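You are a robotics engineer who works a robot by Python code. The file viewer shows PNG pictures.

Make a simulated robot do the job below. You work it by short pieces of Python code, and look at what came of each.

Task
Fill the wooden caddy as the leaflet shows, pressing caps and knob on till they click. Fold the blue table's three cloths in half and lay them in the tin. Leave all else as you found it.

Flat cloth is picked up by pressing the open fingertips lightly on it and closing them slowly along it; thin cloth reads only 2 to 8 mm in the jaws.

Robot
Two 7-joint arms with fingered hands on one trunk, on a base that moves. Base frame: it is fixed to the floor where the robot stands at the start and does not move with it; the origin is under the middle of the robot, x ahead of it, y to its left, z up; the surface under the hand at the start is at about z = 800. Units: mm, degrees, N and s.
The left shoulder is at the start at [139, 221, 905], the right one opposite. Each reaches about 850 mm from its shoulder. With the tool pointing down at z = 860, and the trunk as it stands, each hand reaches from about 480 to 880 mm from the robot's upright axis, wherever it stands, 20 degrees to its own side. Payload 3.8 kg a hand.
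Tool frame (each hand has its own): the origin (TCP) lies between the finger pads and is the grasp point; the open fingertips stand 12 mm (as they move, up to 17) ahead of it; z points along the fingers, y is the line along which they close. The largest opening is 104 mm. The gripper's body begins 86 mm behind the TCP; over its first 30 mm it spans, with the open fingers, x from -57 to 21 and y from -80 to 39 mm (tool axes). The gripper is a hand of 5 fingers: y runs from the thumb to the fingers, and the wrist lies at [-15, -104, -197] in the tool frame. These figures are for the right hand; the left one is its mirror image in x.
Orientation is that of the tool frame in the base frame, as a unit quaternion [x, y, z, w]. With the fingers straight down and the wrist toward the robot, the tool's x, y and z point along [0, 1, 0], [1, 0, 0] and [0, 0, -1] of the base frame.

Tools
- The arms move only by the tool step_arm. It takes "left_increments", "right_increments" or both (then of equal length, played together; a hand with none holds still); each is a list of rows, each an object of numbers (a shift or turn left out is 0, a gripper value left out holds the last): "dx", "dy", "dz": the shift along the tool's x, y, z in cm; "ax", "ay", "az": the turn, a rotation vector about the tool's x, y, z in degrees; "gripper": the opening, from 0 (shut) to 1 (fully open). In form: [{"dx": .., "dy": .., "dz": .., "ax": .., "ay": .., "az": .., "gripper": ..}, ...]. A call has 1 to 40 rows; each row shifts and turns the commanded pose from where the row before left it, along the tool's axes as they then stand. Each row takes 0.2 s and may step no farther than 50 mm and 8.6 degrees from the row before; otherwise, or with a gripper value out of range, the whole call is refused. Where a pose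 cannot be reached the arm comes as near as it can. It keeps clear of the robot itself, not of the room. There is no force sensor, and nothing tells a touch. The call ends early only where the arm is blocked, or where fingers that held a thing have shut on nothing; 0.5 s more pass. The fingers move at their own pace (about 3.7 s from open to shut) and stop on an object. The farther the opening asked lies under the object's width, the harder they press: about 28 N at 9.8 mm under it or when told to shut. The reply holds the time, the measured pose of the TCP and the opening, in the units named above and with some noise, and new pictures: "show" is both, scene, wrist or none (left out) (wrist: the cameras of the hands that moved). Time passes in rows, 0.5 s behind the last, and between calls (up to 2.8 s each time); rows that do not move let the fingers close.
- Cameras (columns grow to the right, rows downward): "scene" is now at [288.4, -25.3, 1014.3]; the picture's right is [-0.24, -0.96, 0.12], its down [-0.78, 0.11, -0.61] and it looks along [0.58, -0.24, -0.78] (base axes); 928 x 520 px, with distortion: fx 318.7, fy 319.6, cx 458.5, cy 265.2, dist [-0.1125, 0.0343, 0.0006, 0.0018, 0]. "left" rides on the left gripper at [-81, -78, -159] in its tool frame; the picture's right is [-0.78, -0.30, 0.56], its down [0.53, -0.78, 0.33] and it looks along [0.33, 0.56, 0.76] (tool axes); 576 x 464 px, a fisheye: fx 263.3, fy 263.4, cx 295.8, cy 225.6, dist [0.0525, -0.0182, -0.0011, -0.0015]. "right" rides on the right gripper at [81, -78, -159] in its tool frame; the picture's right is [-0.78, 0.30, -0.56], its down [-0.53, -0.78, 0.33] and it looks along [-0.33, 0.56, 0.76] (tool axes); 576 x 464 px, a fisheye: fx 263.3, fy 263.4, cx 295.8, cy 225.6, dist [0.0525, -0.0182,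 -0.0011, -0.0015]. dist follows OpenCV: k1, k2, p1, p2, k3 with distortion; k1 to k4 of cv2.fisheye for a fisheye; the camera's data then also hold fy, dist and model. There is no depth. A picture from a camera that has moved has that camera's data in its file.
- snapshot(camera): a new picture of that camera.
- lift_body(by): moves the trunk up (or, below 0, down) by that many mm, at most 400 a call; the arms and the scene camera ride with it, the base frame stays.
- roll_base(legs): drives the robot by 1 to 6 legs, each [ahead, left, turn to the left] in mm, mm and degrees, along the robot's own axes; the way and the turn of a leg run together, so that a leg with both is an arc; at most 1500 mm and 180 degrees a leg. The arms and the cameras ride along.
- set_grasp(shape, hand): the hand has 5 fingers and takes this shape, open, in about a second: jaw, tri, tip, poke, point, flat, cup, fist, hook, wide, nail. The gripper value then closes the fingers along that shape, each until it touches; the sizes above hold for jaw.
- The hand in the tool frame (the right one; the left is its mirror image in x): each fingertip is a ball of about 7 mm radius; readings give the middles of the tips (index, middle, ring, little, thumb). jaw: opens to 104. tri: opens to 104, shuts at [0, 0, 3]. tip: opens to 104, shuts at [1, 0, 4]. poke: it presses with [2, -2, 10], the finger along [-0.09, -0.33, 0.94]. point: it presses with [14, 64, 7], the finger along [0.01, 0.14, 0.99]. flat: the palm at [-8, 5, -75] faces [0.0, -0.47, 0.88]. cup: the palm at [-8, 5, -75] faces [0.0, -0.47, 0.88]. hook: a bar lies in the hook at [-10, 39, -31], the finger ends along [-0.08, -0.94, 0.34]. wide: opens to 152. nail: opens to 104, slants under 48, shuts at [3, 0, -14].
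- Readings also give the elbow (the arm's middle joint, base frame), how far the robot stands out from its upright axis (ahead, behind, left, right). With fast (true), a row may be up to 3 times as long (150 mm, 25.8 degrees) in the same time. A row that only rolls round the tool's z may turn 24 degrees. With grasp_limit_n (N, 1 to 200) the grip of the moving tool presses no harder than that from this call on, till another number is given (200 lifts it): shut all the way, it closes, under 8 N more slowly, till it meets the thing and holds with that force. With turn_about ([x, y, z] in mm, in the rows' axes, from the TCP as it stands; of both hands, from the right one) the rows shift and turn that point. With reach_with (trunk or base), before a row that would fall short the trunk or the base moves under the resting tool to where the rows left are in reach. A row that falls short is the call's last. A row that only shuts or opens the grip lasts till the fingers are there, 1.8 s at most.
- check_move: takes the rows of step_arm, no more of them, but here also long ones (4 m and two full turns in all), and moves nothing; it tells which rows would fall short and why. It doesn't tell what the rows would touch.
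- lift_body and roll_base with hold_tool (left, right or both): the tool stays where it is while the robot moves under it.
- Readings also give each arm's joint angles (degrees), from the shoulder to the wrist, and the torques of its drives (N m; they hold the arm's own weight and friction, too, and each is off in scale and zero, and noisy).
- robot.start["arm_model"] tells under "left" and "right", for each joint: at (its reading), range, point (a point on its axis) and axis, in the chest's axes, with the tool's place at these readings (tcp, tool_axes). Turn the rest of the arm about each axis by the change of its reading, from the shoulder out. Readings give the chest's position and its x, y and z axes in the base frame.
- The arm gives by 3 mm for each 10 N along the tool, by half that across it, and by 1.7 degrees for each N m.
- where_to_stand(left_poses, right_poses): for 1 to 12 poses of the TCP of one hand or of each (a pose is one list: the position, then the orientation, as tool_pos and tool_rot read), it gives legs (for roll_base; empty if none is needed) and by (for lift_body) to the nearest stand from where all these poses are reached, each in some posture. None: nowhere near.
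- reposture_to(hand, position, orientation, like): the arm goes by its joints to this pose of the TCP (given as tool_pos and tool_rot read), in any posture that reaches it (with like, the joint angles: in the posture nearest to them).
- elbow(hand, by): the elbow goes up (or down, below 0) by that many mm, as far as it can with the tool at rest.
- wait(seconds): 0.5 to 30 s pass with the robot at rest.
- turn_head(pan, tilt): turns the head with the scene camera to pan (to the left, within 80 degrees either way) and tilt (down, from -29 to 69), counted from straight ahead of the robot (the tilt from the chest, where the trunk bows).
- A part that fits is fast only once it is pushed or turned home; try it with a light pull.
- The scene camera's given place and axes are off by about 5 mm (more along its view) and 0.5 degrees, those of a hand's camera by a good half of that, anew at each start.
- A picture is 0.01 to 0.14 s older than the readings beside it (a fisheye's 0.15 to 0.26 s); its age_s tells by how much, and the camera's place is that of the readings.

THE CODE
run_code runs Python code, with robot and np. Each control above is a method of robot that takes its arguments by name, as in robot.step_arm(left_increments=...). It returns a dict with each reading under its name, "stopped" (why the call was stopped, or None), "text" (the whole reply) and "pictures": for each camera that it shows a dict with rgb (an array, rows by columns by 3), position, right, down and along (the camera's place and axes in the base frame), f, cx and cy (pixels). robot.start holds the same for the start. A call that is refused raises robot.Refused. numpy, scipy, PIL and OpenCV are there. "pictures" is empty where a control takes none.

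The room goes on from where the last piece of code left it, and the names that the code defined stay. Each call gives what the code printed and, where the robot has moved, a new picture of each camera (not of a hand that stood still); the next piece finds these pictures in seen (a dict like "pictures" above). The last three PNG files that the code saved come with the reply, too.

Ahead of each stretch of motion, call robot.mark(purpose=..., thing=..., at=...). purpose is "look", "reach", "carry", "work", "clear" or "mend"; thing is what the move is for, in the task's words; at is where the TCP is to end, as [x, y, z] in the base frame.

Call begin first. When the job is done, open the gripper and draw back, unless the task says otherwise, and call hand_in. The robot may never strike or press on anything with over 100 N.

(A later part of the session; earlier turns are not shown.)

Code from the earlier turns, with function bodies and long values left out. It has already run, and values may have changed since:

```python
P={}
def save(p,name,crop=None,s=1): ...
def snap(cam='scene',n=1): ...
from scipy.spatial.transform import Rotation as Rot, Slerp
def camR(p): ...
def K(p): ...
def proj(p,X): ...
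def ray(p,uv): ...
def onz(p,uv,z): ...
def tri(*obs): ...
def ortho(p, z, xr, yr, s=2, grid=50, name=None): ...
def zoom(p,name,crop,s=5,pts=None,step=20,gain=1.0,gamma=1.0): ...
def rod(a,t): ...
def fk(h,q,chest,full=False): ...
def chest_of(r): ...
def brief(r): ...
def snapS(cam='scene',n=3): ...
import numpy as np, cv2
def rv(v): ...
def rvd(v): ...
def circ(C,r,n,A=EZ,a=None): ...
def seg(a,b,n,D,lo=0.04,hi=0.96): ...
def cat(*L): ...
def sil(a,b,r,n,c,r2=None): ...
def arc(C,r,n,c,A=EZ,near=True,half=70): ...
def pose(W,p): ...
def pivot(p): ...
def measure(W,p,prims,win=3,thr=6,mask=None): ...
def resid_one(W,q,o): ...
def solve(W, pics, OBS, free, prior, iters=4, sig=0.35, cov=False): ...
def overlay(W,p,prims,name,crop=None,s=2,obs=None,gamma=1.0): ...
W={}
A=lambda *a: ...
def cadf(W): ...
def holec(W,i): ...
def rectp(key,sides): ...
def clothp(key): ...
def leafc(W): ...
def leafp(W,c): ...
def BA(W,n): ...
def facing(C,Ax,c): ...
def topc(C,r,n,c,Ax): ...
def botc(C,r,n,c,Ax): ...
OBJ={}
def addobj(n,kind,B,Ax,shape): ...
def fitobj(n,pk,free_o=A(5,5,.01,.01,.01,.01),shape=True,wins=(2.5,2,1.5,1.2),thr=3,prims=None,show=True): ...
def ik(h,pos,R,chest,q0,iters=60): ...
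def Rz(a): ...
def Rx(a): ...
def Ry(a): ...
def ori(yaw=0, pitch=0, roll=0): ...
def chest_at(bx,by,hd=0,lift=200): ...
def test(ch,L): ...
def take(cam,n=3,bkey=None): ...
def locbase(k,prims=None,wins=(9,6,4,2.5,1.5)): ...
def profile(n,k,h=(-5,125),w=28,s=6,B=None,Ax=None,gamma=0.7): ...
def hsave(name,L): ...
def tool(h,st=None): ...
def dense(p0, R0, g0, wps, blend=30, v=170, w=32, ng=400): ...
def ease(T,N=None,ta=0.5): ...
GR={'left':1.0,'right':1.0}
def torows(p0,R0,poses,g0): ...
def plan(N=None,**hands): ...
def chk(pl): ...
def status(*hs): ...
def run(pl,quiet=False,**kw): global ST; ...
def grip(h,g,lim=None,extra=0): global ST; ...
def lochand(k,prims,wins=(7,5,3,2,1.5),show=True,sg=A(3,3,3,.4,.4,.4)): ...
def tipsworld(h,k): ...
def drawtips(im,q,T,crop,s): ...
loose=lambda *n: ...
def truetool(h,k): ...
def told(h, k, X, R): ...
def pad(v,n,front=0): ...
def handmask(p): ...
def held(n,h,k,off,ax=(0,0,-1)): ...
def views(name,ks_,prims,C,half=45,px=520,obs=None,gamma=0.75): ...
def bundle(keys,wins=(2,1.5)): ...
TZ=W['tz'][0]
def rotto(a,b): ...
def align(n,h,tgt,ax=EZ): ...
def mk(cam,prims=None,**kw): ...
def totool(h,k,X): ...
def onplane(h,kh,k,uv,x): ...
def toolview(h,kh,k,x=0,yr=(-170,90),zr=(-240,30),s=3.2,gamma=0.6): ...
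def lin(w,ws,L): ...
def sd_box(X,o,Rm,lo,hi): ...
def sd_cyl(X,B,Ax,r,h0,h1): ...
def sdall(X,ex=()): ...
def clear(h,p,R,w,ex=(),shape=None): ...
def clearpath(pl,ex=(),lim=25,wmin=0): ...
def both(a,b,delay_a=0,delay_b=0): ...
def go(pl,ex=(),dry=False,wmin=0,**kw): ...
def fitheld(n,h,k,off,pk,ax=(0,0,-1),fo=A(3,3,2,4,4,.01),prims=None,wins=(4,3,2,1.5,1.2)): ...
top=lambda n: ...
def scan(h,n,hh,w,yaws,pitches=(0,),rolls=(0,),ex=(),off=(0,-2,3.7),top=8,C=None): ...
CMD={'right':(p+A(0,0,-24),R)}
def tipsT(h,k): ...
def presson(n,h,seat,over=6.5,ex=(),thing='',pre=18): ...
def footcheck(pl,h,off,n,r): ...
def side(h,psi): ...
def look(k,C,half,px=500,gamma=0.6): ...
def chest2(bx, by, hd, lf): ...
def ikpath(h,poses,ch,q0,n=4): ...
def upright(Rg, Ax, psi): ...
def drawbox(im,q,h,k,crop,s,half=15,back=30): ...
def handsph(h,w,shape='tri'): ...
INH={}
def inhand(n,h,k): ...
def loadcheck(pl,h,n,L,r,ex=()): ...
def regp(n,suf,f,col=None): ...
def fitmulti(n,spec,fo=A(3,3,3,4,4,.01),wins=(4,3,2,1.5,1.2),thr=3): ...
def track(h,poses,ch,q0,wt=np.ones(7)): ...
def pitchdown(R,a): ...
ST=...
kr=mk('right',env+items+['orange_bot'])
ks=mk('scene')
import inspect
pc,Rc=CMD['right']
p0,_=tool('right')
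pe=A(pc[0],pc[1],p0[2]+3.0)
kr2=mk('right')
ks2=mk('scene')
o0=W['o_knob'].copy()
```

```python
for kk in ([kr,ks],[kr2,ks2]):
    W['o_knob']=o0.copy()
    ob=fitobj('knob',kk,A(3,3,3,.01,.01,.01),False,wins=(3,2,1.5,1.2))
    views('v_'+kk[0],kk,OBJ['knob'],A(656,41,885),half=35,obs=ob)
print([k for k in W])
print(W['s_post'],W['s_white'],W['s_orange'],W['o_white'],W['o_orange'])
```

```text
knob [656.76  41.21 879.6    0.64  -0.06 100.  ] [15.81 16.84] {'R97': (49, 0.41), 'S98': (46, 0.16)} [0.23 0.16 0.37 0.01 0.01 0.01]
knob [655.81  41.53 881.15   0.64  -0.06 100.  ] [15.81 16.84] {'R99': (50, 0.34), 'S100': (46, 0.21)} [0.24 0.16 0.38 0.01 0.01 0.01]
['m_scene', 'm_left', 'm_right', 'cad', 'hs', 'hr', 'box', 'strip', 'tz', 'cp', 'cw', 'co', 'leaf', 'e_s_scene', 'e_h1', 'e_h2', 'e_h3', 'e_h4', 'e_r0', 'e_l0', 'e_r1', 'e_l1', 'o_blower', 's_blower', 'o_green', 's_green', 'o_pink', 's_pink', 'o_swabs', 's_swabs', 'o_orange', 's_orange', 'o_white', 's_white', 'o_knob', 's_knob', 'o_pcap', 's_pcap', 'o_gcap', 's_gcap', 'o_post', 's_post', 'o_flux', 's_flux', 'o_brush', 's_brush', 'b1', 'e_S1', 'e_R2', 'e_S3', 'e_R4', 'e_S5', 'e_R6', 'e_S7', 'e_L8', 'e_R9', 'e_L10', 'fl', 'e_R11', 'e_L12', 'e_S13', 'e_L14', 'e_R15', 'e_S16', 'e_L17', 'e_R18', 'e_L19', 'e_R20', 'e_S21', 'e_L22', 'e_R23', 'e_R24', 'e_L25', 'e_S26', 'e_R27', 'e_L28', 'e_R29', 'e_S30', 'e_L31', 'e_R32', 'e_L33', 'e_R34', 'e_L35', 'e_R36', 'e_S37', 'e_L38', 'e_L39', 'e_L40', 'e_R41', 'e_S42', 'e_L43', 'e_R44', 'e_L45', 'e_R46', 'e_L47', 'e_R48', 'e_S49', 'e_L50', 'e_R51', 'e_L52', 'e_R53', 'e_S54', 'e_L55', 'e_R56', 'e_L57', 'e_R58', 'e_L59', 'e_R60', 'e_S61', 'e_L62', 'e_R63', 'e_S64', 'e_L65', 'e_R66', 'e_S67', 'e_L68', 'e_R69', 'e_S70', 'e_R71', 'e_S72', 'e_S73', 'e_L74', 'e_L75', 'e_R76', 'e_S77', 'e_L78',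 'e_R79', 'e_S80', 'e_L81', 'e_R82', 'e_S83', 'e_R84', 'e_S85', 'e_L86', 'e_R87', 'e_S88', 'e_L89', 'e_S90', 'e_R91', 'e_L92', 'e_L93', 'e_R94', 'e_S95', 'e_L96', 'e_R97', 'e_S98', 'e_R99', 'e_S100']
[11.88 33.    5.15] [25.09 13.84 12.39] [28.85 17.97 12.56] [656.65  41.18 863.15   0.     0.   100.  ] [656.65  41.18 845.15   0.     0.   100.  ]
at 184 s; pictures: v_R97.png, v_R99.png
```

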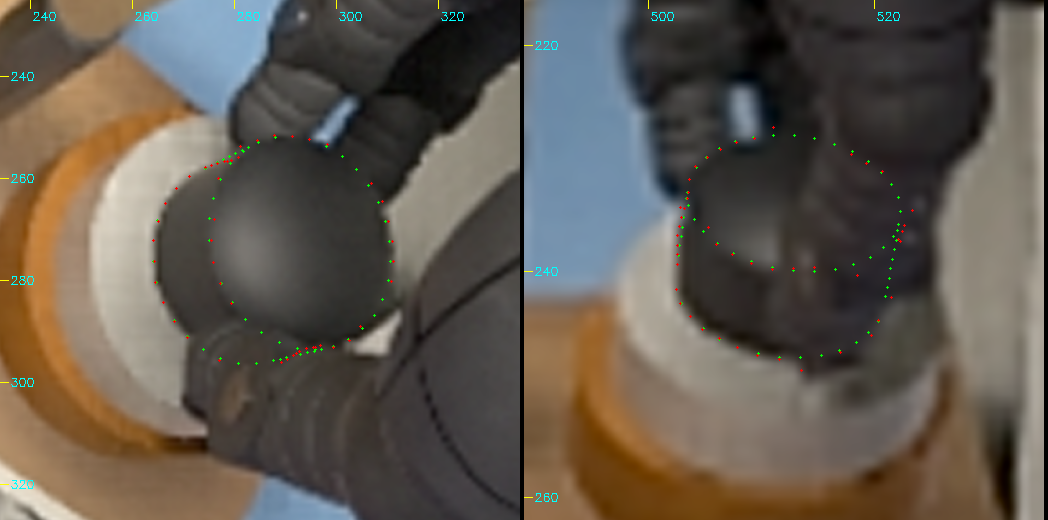

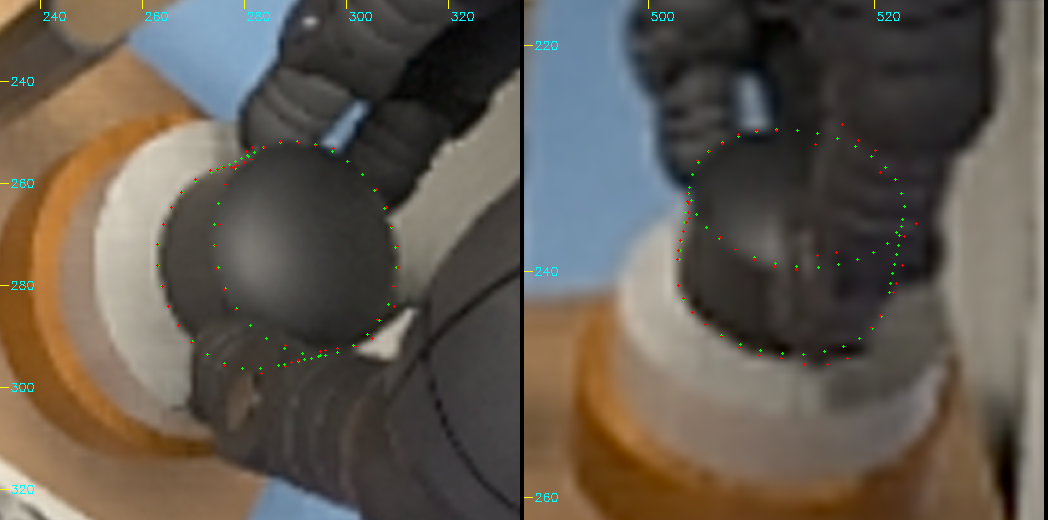

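```python
pc,Rc=CMD['right']
pe=pc+A(0,0,3.0)
robot.mark(purpose="work", thing="knob", at=pe.round().tolist())
run(plan(right=dict(wps=[(pe,Rc)],v=12,start=(pc,Rc)))); CMD['right']=(pe,Rc)
print(ST['right_joint torques'],ST['right_fingertips'])
kr3=mk('right'); ks3=mk('scene')
W['o_knob']=o0.copy()
ob=fitobj('knob',[kr3,ks3],A(3,3,3,.01,.01,.01),False,wins=(4,3,2,1.5,1.2))
views('v3',[kr3,ks3],OBJ['knob'],A(656,41,885),half=35,obs=ob)
```

```text
right miss [ 0.46 -0.25  0.4 ] [ 0.03 -0.06  0.  ]
  right [653.   41.3 900.3] w 22.8 q [84.0, 43.4, -71.4, 107.6, 51.3, -77.3, 53.1] elb [353.1, -241.1, 1046.1]
  t 185.1 stopped None chest [116.5, 176.5, 1112.2]
[12.76, 0.61, 5.98, 0.61, -0.32, 0.36, 0.04] [[9.1, 16.8, 4.0], [-8.3, 18.1, 3.5], [-24.2, -4.7, -64.8], [-37.1, -4.4, -70.9], [0.5, -22.5, 3.2]]
R101 e [ 1.45  0.92 -0.66 -0.08 -0.02  0.01] {'R101': (273, 0.16)} sd [0.07 0.11 0.21 0.06 0.06 0.03]
S102 e [ 0.01  0.06  0.07  0.02  0.   -0.  ] {'S102': (604, 0.1)} sd [0.24 0.21 0.2  0.02 0.03 0.01]
knob [655.09  41.78 885.69   0.64  -0.06 100.  ] [15.81 16.84] {'R101': (53, 0.37), 'S102': (46, 0.27)} [0.23 0.16 0.36 0.01 0.01 0.01]
at 185 s; pictures: scene, right, v3.png
```

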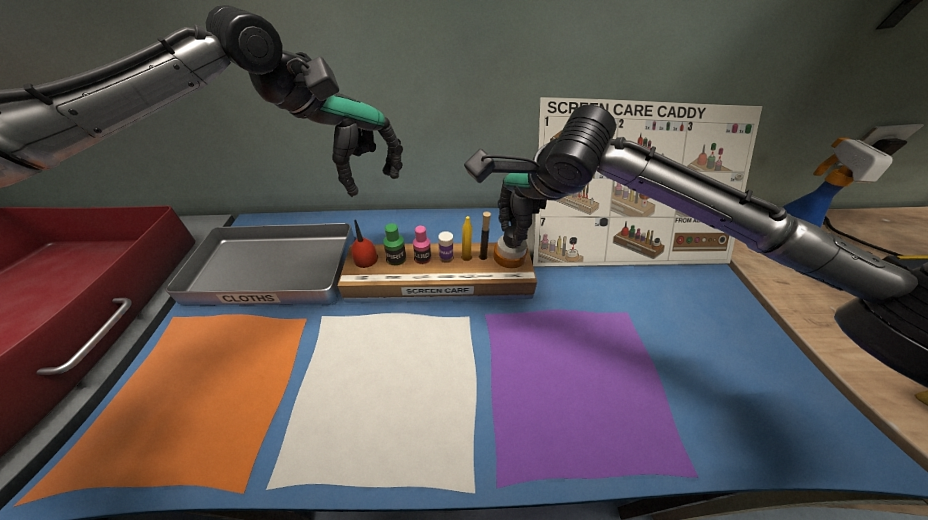

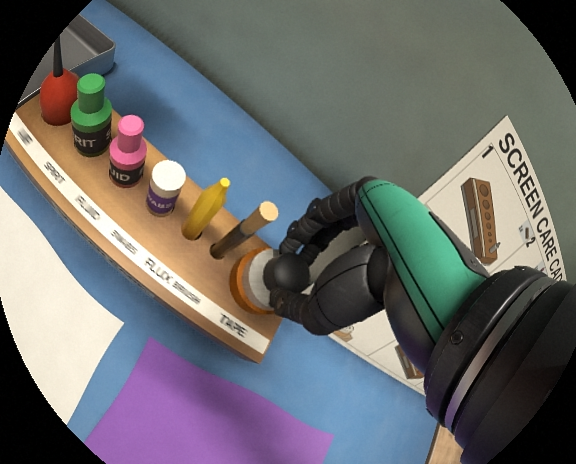

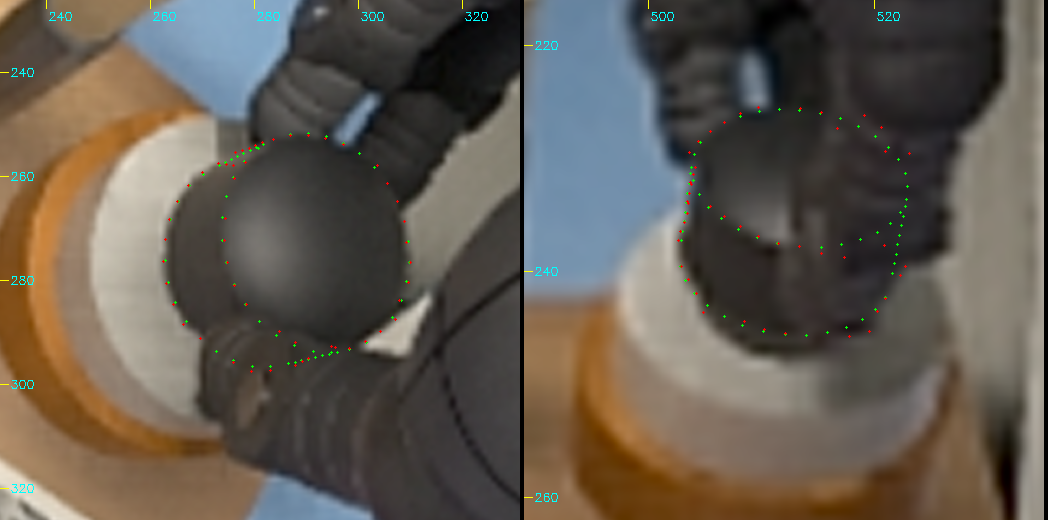

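```python
print(OBJ['post'],OBJ['knob'])
pc,Rc=CMD['right']
pe=pc+A(0,0,17.0)
robot.mark(purpose="mend", thing="knob", at=pe.round().tolist())
run(plan(right=dict(wps=[(pe,Rc)],v=25,start=(pc,Rc)))); CMD['right']=(pe,Rc)
print(ST['right_joint torques'],ST['right_fingertips'])
kr=mk('right'); ks=mk('scene'); kl=mk('left')
W['o_knob']=A(655.1,41.8,902.3,.64,-.06,100)
ob=fitobj('knob',[kr,ks],A(3,3,3,3,3,.01),False,wins=(4,3,2,1.5,1.2))
views('v3',[kr,ks,kl],[],A(656,41,892),half=35,gamma=0.6)
views('v4',[kr,ks,kl],OBJ['knob']+OBJ['post'],A(656,41,892),half=35,gamma=0.6)
```

```text
['post_sil', 'post_bot', 'post_pin'] ['knob_sil', 'knob_top', 'knob_bot']
  right miss [ 0.46 -0.45  0.2 ] [ 0.03 -0.06  0.  ]
  right [653.   41.1 917.1] w 22.8 q [85.3, 43.1, -70.1, 107.5, 52.9, -79.1, 52.4] elb [355.0, -240.0, 1052.0]
  t 186.6 stopped None chest [116.5, 176.5, 1112.2]
[12.88, 0.57, 5.98, 0.5, -0.34, 0.42, 0.04] [[9.1, 16.8, 4.0], [-8.3, 18.1, 3.5], [-24.2, -4.7, -64.8], [-37.1, -4.4, -70.9], [0.5, -22.5, 3.2]]
R103 e [ 1.12  1.2  -0.43 -0.06 -0.05 -0.01] {'R103': (292, 0.16)} sd [0.09 0.13 0.2  0.05 0.07 0.03]
S104 e [-0.03  0.1   0.12  0.01  0.   -0.  ] {'S104': (600, 0.1)} sd [0.24 0.21 0.2  0.02 0.03 0.01]
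L105 e [-0.28 -1.9   0.49 -0.27  0.09 -0.18] {'L105': (347, 0.11)} sd [0.22 0.34 0.27 0.09 0.07 0.03]
knob [655.31  41.77 902.35   0.26  -1.53 100.  ] [15.81 16.84] {'R103': (47, 0.26), 'S104': (45, 0.2)} [0.27 0.18 0.35 1.13 1.06 0.01]
at 187 s; pictures: scene, right, v3.png, v4.png
```

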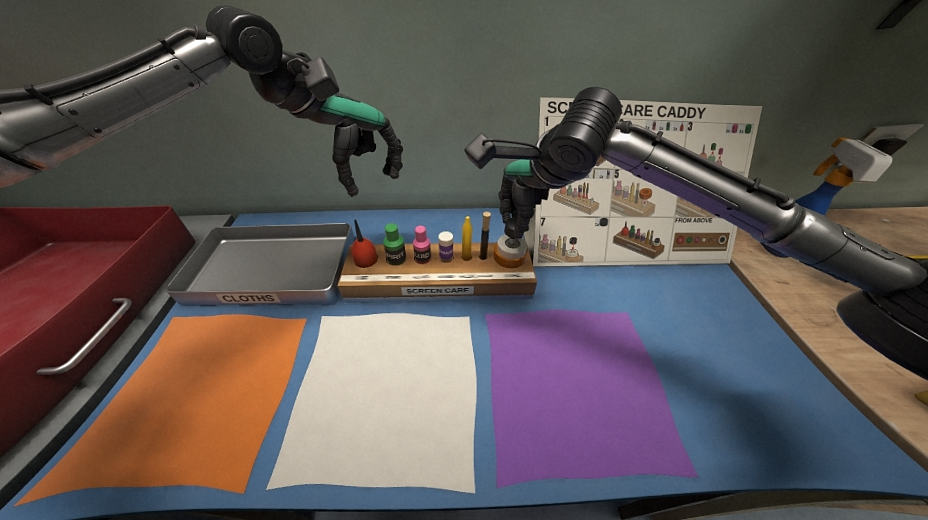

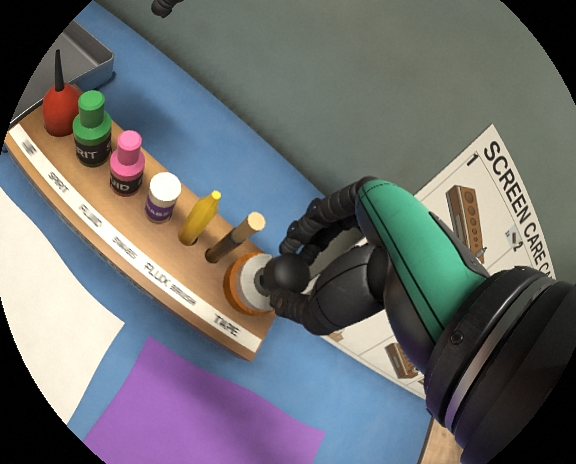

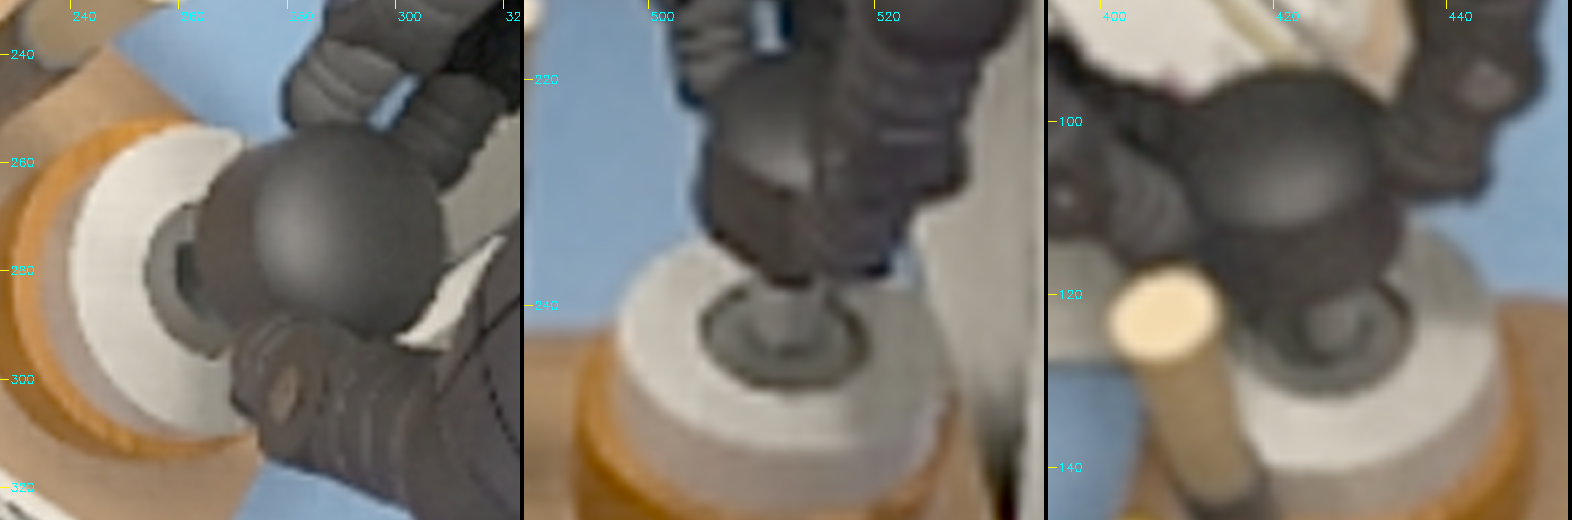

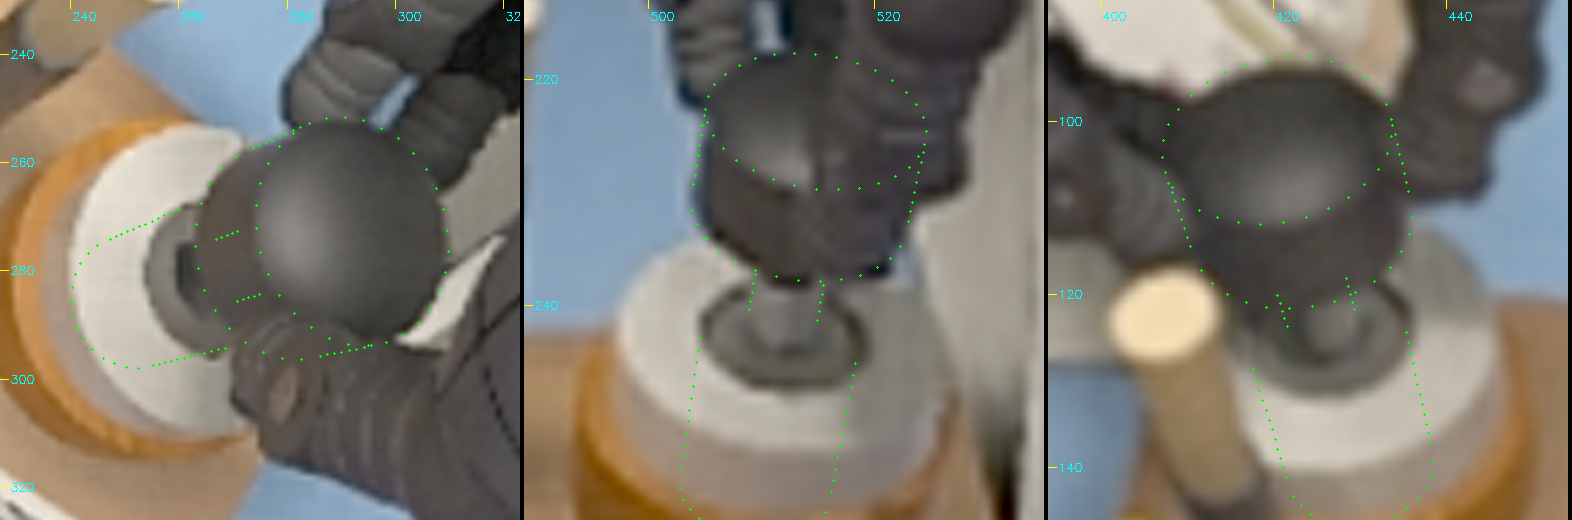

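```python
print(GR)
seat=A(656.6,41.25,879.3)
pc,Rc=CMD['right']; pm,Rm=tool('right')
W['o_knob'][3:]=A(.45,-.6,100)
p,R=align('knob','right',seat+A(0,0,16))
print(p,np.degrees(Rot.from_matrix(R@Rm.T).as_rotvec()))
robot.mark(purpose="mend", thing="knob", at=p.round().tolist())
run(plan(right=dict(wps=[(p,R)],v=15)),grasp_limit_n=26); CMD['right']=(p,R)
kr=mk('right'); ks=mk('scene'); kl=mk('left')
W['o_knob'][:3]=seat+A(0,0,16)
ob=fitobj('knob',[kr,ks,kl],A(3,3,3,3,3,.01),False,wins=(3,2,1.5,1.2))
views('v4',[kr,ks,kl],OBJ['knob']+OBJ['post'],A(656,41,892),half=35,gamma=0.6,obs=ob)
print(ST['right_fingertips'])
```

```text
{'left': 0.54, 'right': 0.0}
[654.23  40.67 910.04] [-0.34 -0.26  0.  ]
  right miss [-0.13  0.33 -0.54] [0.27 0.17 0.  ]
  right [654.1  41.  909.5] w 19.9 q [85.8, 43.3, -71.9, 107.2, 52.7, -77.7, 53.0] elb [355.0, -241.0, 1053.0]
  t 188.1 stopped None chest [116.4, 176.5, 1112.4]
R106 e [ 1.05  1.48 -0.04 -0.04 -0.02  0.04] {'R106': (283, 0.15)} sd [0.08 0.12 0.21 0.06 0.07 0.03]
S107 e [ 0.1   0.08  0.04  0.01  0.01 -0.  ] {'S107': (606, 0.1)} sd [0.24 0.21 0.2  0.02 0.03 0.01]
L108 e [-0.2  -1.97  0.28 -0.27  0.11 -0.17] {'L108': (342, 0.12)} sd [0.22 0.35 0.27 0.09 0.08 0.03]
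knob [657.3   41.54 893.94  -1.13  -5.05 100.  ] [15.81 16.84] {'R106': (46, 0.34), 'S107': (52, 0.31), 'L108': (44, 0.35)} [0.21 0.16 0.24 1.03 0.82 0.01]
[[9.4, 16.0, 5.2], [-10.0, 18.1, 3.6], [-24.2, -4.7, -64.8], [-37.1, -4.4, -70.9], [-0.3, -20.9, 4.0]]
at 188 s; pictures: scene, right, v4.png
```

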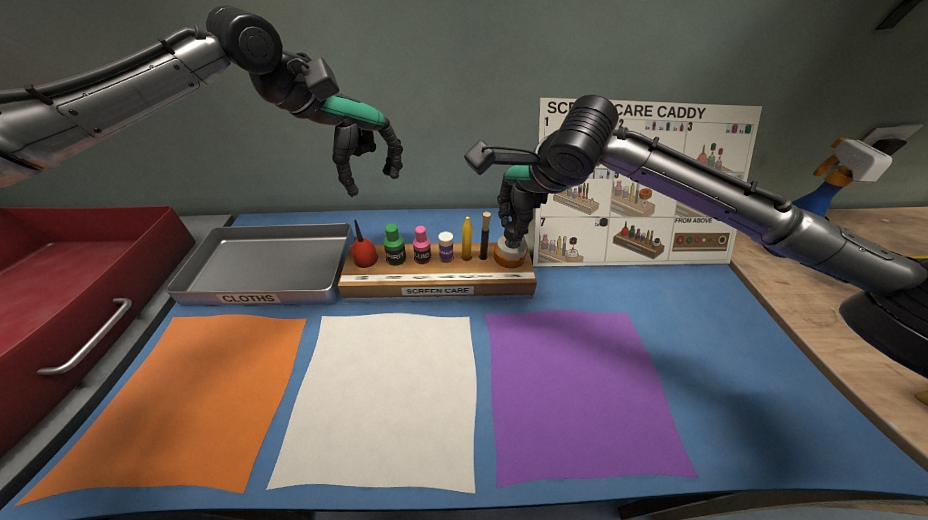

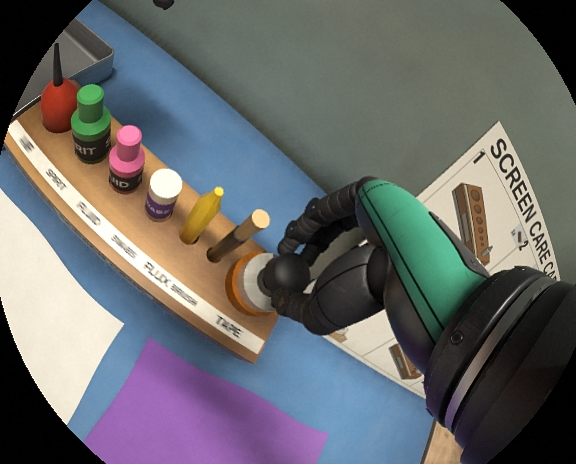

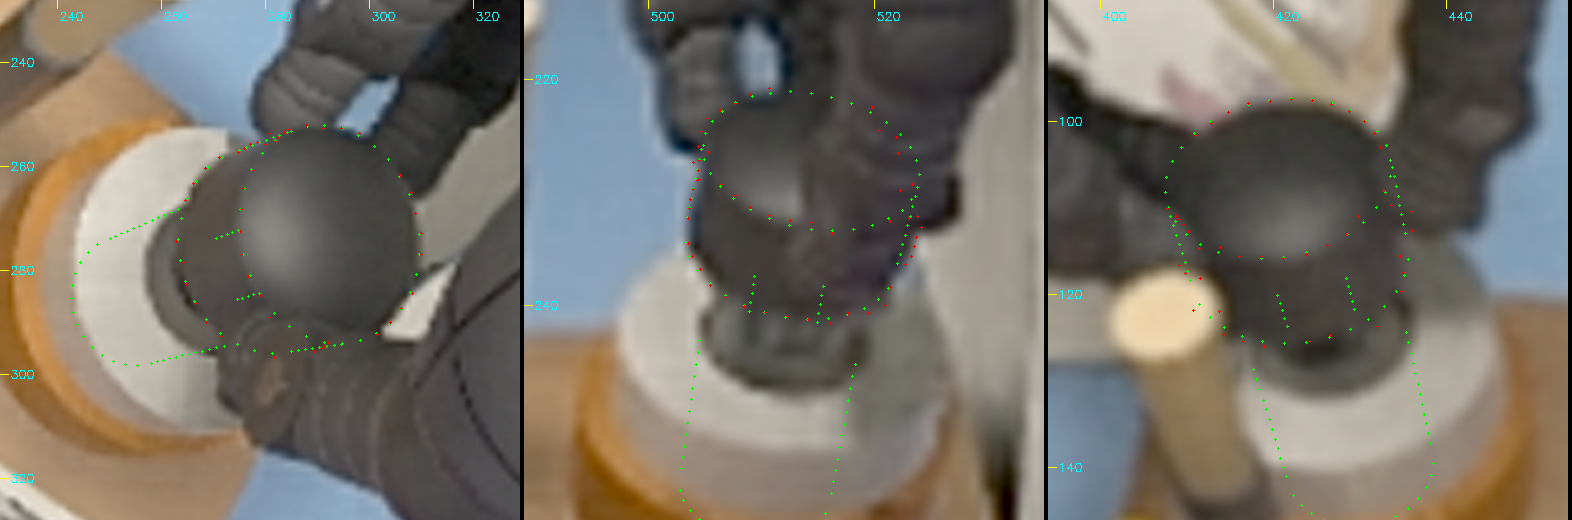

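```python
W['o_knob'][3:]=A(-.7,-4.2,100)
p,R=align('knob','right',seat+A(0,0,13))
tq0=ST['right_joint torques']
pe=p+A(0,0,-13-11)
robot.mark(purpose="work", thing="knob", at=pe.round().tolist())
run(plan(right=dict(wps=[(p,R),(pe,R)],blend=1,v=[5,12]))); CMD['right']=(pe,R)
print(tq0,ST['right_joint torques'],ST['right_fingertips'])
kr=mk('right'); ks=mk('scene'); kl=mk('left')
W['o_knob']=np.r_[seat,0,0,100]
ob=fitobj('knob',[kr,ks,kl],A(3,3,3,3,3,.01),False,wins=(3,2,1.5,1.2))
views('v4',[kr,ks,kl],OBJ['knob'],A(656,41,886),half=35,gamma=0.6,obs=ob)
```

```text
right miss [-0.61  0.93  8.8 ] [-0.19 -0.52  0.02]
  right [652.9  42.3 892.7] w 20.6 q [84.7, 42.0, -73.6, 106.8, 49.4, -78.3, 53.3] elb [358.0, -236.0, 1047.0]
  t 191.2 stopped None chest [114.8, 176.8, 1112.4]
[12.54, 0.54, 5.99, 0.63, -0.29, 0.48, 0.03] [6.32, 1.73, 1.56, -0.36, 0.21, -0.2, -0.03] [[7.2, 16.4, 3.6], [-9.9, 17.8, 3.0], [-24.2, -4.7, -64.8], [-37.1, -4.4, -70.9], [1.4, -21.1, 1.7]]
R109 e [ 1.66  1.26  1.07 -0.07 -0.02  0.01] {'R109': (264, 0.16)} sd [0.07 0.12 0.2  0.06 0.06 0.03]
S110 e [-0.01  0.15  0.04  0.01 -0.01 -0.  ] {'S110': (607, 0.1)} sd [0.24 0.21 0.2  0.02 0.03 0.01]
L111 e [-0.2  -1.7   0.65 -0.3   0.05 -0.18] {'L111': (352, 0.12)} sd [0.22 0.34 0.27 0.09 0.07 0.03]
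knob [657.07  41.03 879.93  -1.19   3.93 100.  ] [15.81 16.84] {'R109': (42, 0.29), 'S110': (50, 0.23), 'L111': (51, 0.25)} [0.2  0.17 0.25 1.09 0.9  0.01]
at 191 s; pictures: scene, right, v4.png
```

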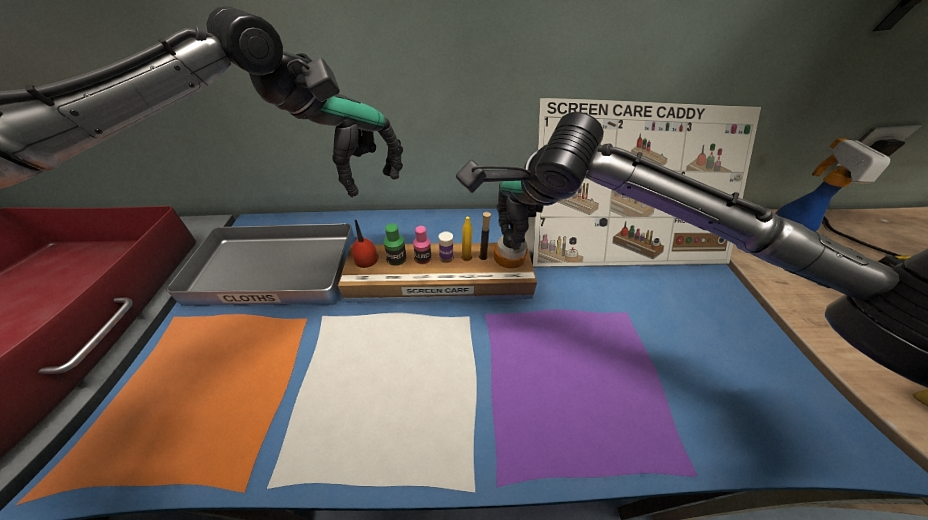

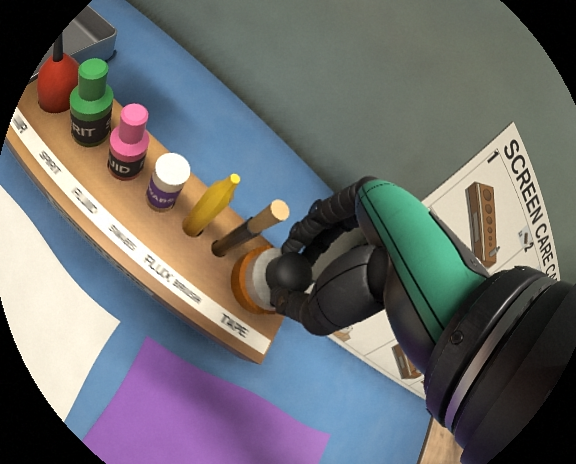

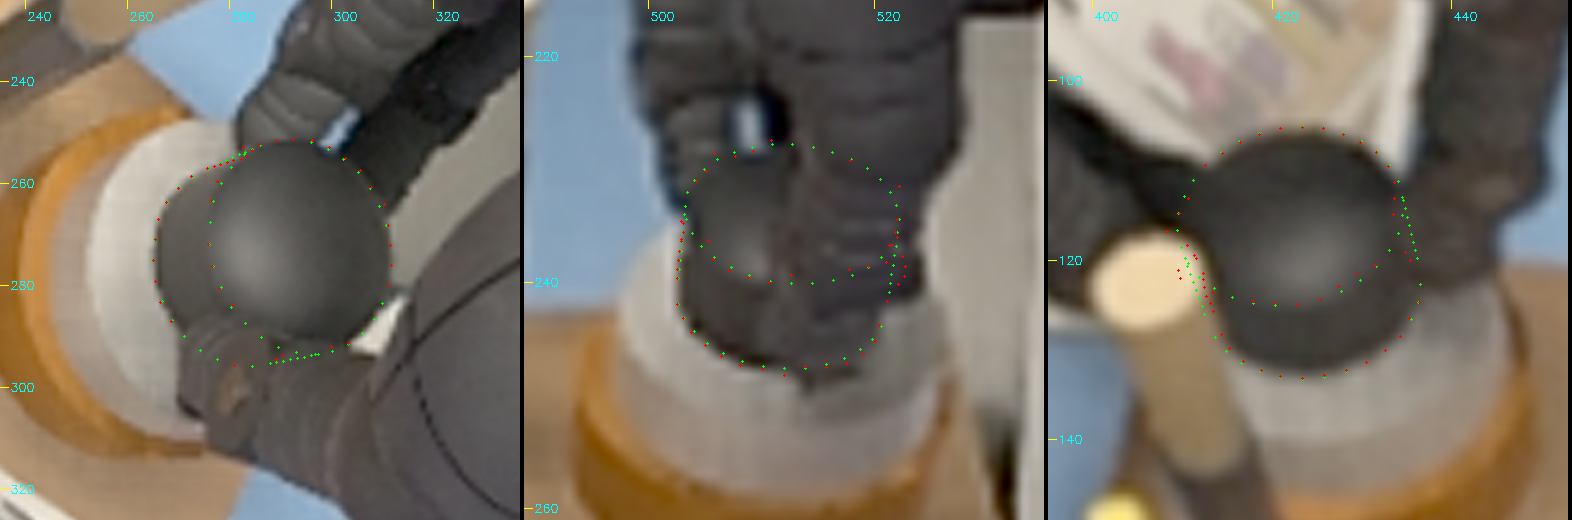

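```python
pc,Rc=CMD['right']
p0,_=tool('right')
pe=A(pc[0],pc[1],p0[2]+5.5)
robot.mark(purpose="work", thing="knob", at=pe.round().tolist())
run(plan(right=dict(wps=[(pe,Rc)],v=14,start=(pc,Rc)))); CMD['right']=(pe,Rc)
print(ST['right_joint torques'],ST['right_fingertips'])
kr=mk('right'); ks=mk('scene'); kl=mk('left')
W['o_knob']=np.r_[seat+A(0,0,1),0,0,100]
ob=fitobj('knob',[kr,ks,kl],A(3,3,3,3,3,.01),False,wins=(3,2,1.5,1.2))
views('v4',[kr,ks,kl],OBJ['knob'],A(656,41,886),half=35,gamma=0.6,obs=ob)
```

```text
right miss [-0.81  0.23 -3.2 ] [-0.46  0.2  -0.08]
  right [652.7  41.6 895. ] w 19.9 q [85.1, 41.8, -73.2, 106.7, 50.3, -79.4, 53.0] elb [359.1, -235.1, 1048.9]
  t 192.8 stopped None chest [117.2, 176.6, 1111.9]
[16.14, 1.43, 8.77, 1.0, -1.29, 0.82, 0.03] [[9.3, 17.0, 3.9], [-10.9, 17.4, 3.2], [-24.2, -4.7, -64.8], [-37.1, -4.4, -70.9], [1.4, -21.1, 1.7]]
R112 e [ 1.79  1.2   0.07 -0.06 -0.   -0.03] {'R112': (264, 0.17)} sd [0.07 0.12 0.21 0.06 0.06 0.03]
S113 e [-0.07  0.22  0.05  0.    0.   -0.01] {'S113': (605, 0.1)} sd [0.24 0.21 0.2  0.02 0.03 0.01]
L114 e [-0.39 -1.65  0.59 -0.29  0.06 -0.17] {'L114': (348, 0.11)} sd [0.22 0.34 0.27 0.09 0.07 0.03]
knob [656.38  41.23 879.47   1.06  -0.72 100.  ] [15.81 16.84] {'R112': (46, 0.28), 'S113': (53, 0.15), 'L114': (48, 0.21)} [0.19 0.16 0.24 0.96 0.84 0.01]
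at 193 s; pictures: scene, v4.png
```

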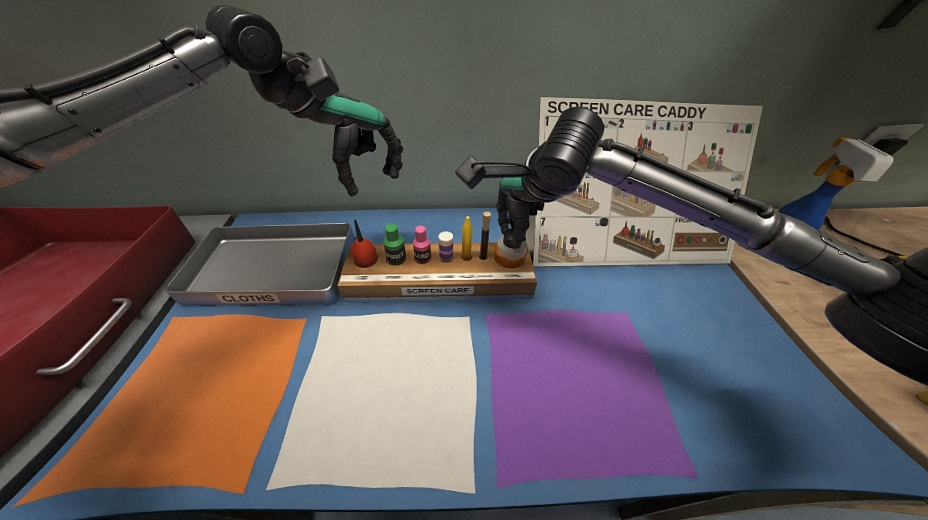

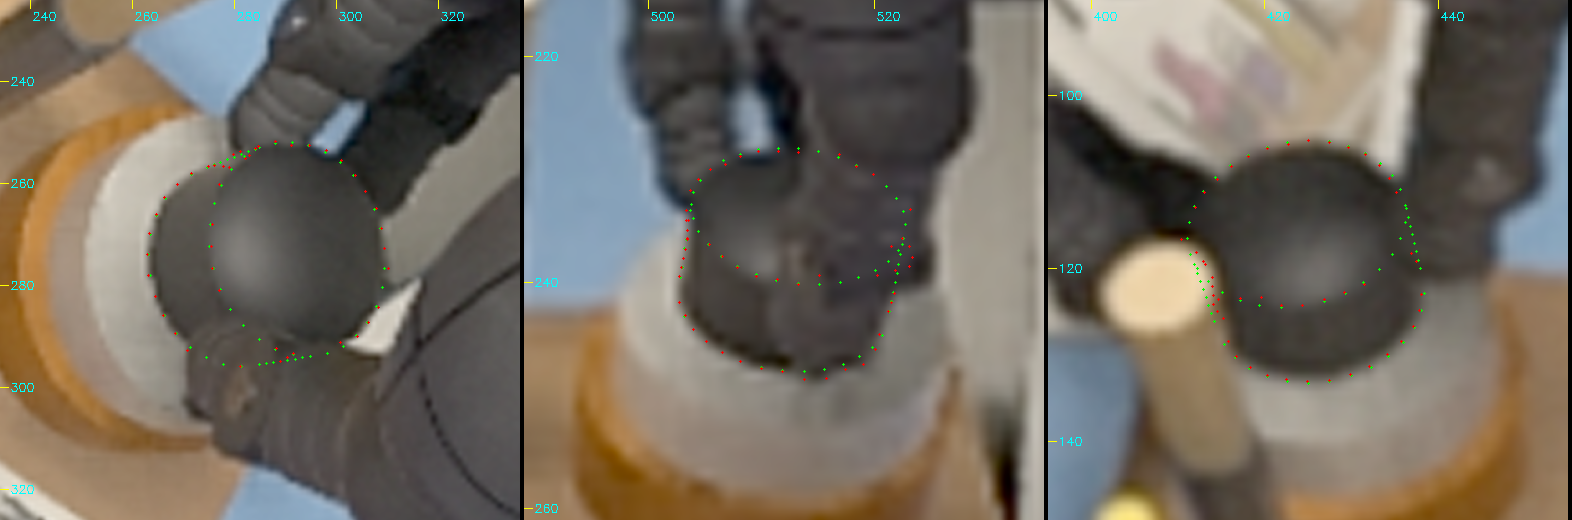

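```python
pc,Rc=CMD['right']
p1=pc+A(-.5,0,-3.6)
pe=p1+A(-8,-6,70)
robot.mark(purpose="clear", thing="knob", at=pe.round().tolist())
run(plan(right=dict(wps=[(p1,Rc)],v=20,start=(pc,Rc))),quiet=True)
grip('right',0.45)
pl=plan(right=dict(wps=[(p1+A(0,0,25),Rc),(pe,Rc)],blend=10,v=[60,120]))
go(pl)
kr=mk('right'); ks=mk('scene'); kl=mk('left')
W['o_knob']=np.r_[seat,0,0,100]
ob=fitobj('knob',[kr,ks,kl],A(3,3,3,3,3,.01),False,wins=(3,2,1.5,1.2))
zoom(P[ks],'z1',(330,190,560,310),s=5)
```

```text
right width 47.2 [[8.9, 30.0, 4.2], [-9.8, 31.5, 3.6], [-25.2, -7.4, -55.6], [-37.2, -6.8, -63.3], [0.3, -31.8, 3.4]] None
  right 7 rows; near: {'orange': (22.5, 'index', 0), 'white': (8.8, 'index', 0), 'knob': (5.2, 'middle', 0), 'post': (14.8, 'index', 0)}
  hand-hand (157, 2)
  right miss [-0.11 -0.37  0.3 ] [ 0.12 -0.02 -0.08]
  right [644.9  35.  964.9] w 47.2 q [90.8, 42.7, -68.7, 108.0, 57.2, -85.3, 50.8] elb [360.0, -238.9, 1075.9]
  t 197.0 stopped None chest [116.4, 176.3, 1113.0]
R115 e [ 1.59  0.77 -0.26 -0.03 -0.02 -0.01] {'R115': (341, 0.15)} sd [0.17 0.16 0.19 0.05 0.08 0.03]
S116 e [-0.07  0.15 -0.01  0.01 -0.01 -0.01] {'S116': (582, 0.1)} sd [0.26 0.22 0.2  0.02 0.03 0.01]
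L117 e [-0.27 -1.76  0.56 -0.29  0.07 -0.19] {'L117': (362, 0.12)} sd [0.21 0.34 0.26 0.09 0.07 0.03]
knob [656.4   41.26 879.55  -0.08  -0.9  100.  ] [15.81 16.84] {'R115': (54, 0.13), 'S116': (62, 0.11), 'L117': (59, 0.27)} [0.15 0.14 0.2  0.96 0.92 0.01]
at 197 s; pictures: scene, right, z1.png
```

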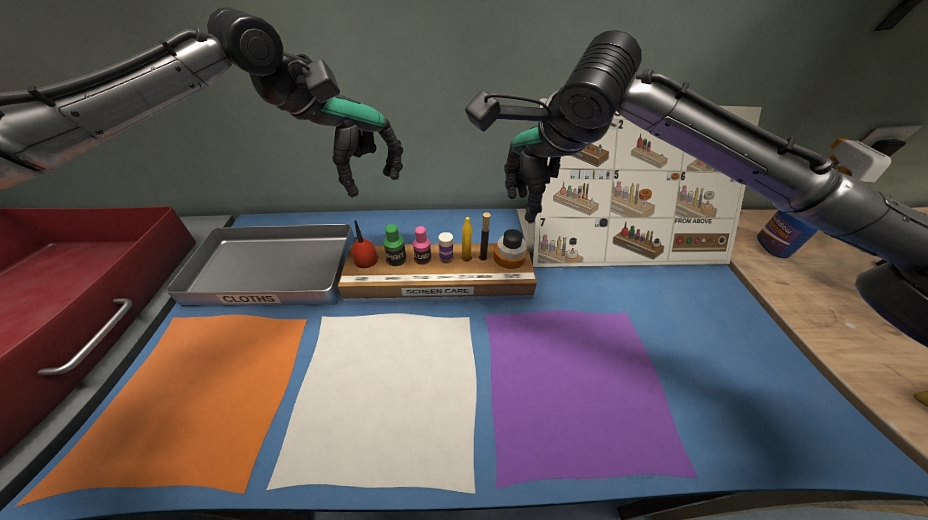

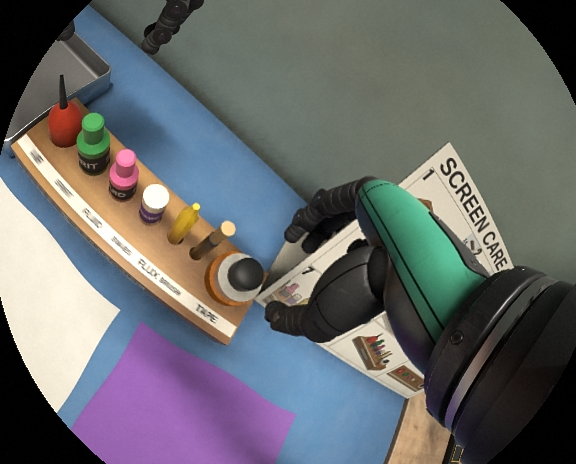

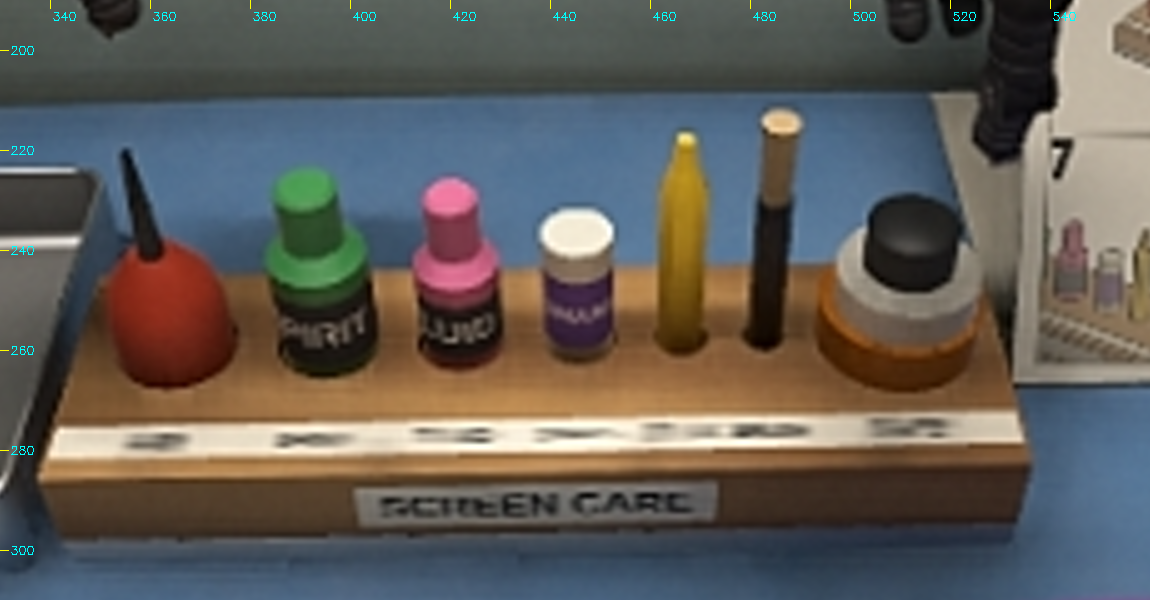

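```python
zoom(P[ks],'z1',(155,205,365,325),s=6,gamma=0.75)
q=pose(W,P[ks])
ortho(q,TZ,(260,900),(-220,760),s=1.3,name='o1')
zoom(P[kl],'z2',(0,0,576,464),s=2,step=50)
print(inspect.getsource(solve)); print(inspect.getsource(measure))
print(W['cp'],W['cw'],W['co'])
```

```text
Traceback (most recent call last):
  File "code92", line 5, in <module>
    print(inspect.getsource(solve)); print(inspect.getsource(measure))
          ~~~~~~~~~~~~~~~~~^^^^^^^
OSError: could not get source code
at 197 s; pictures: z1.png, o1.png, z2.png
```

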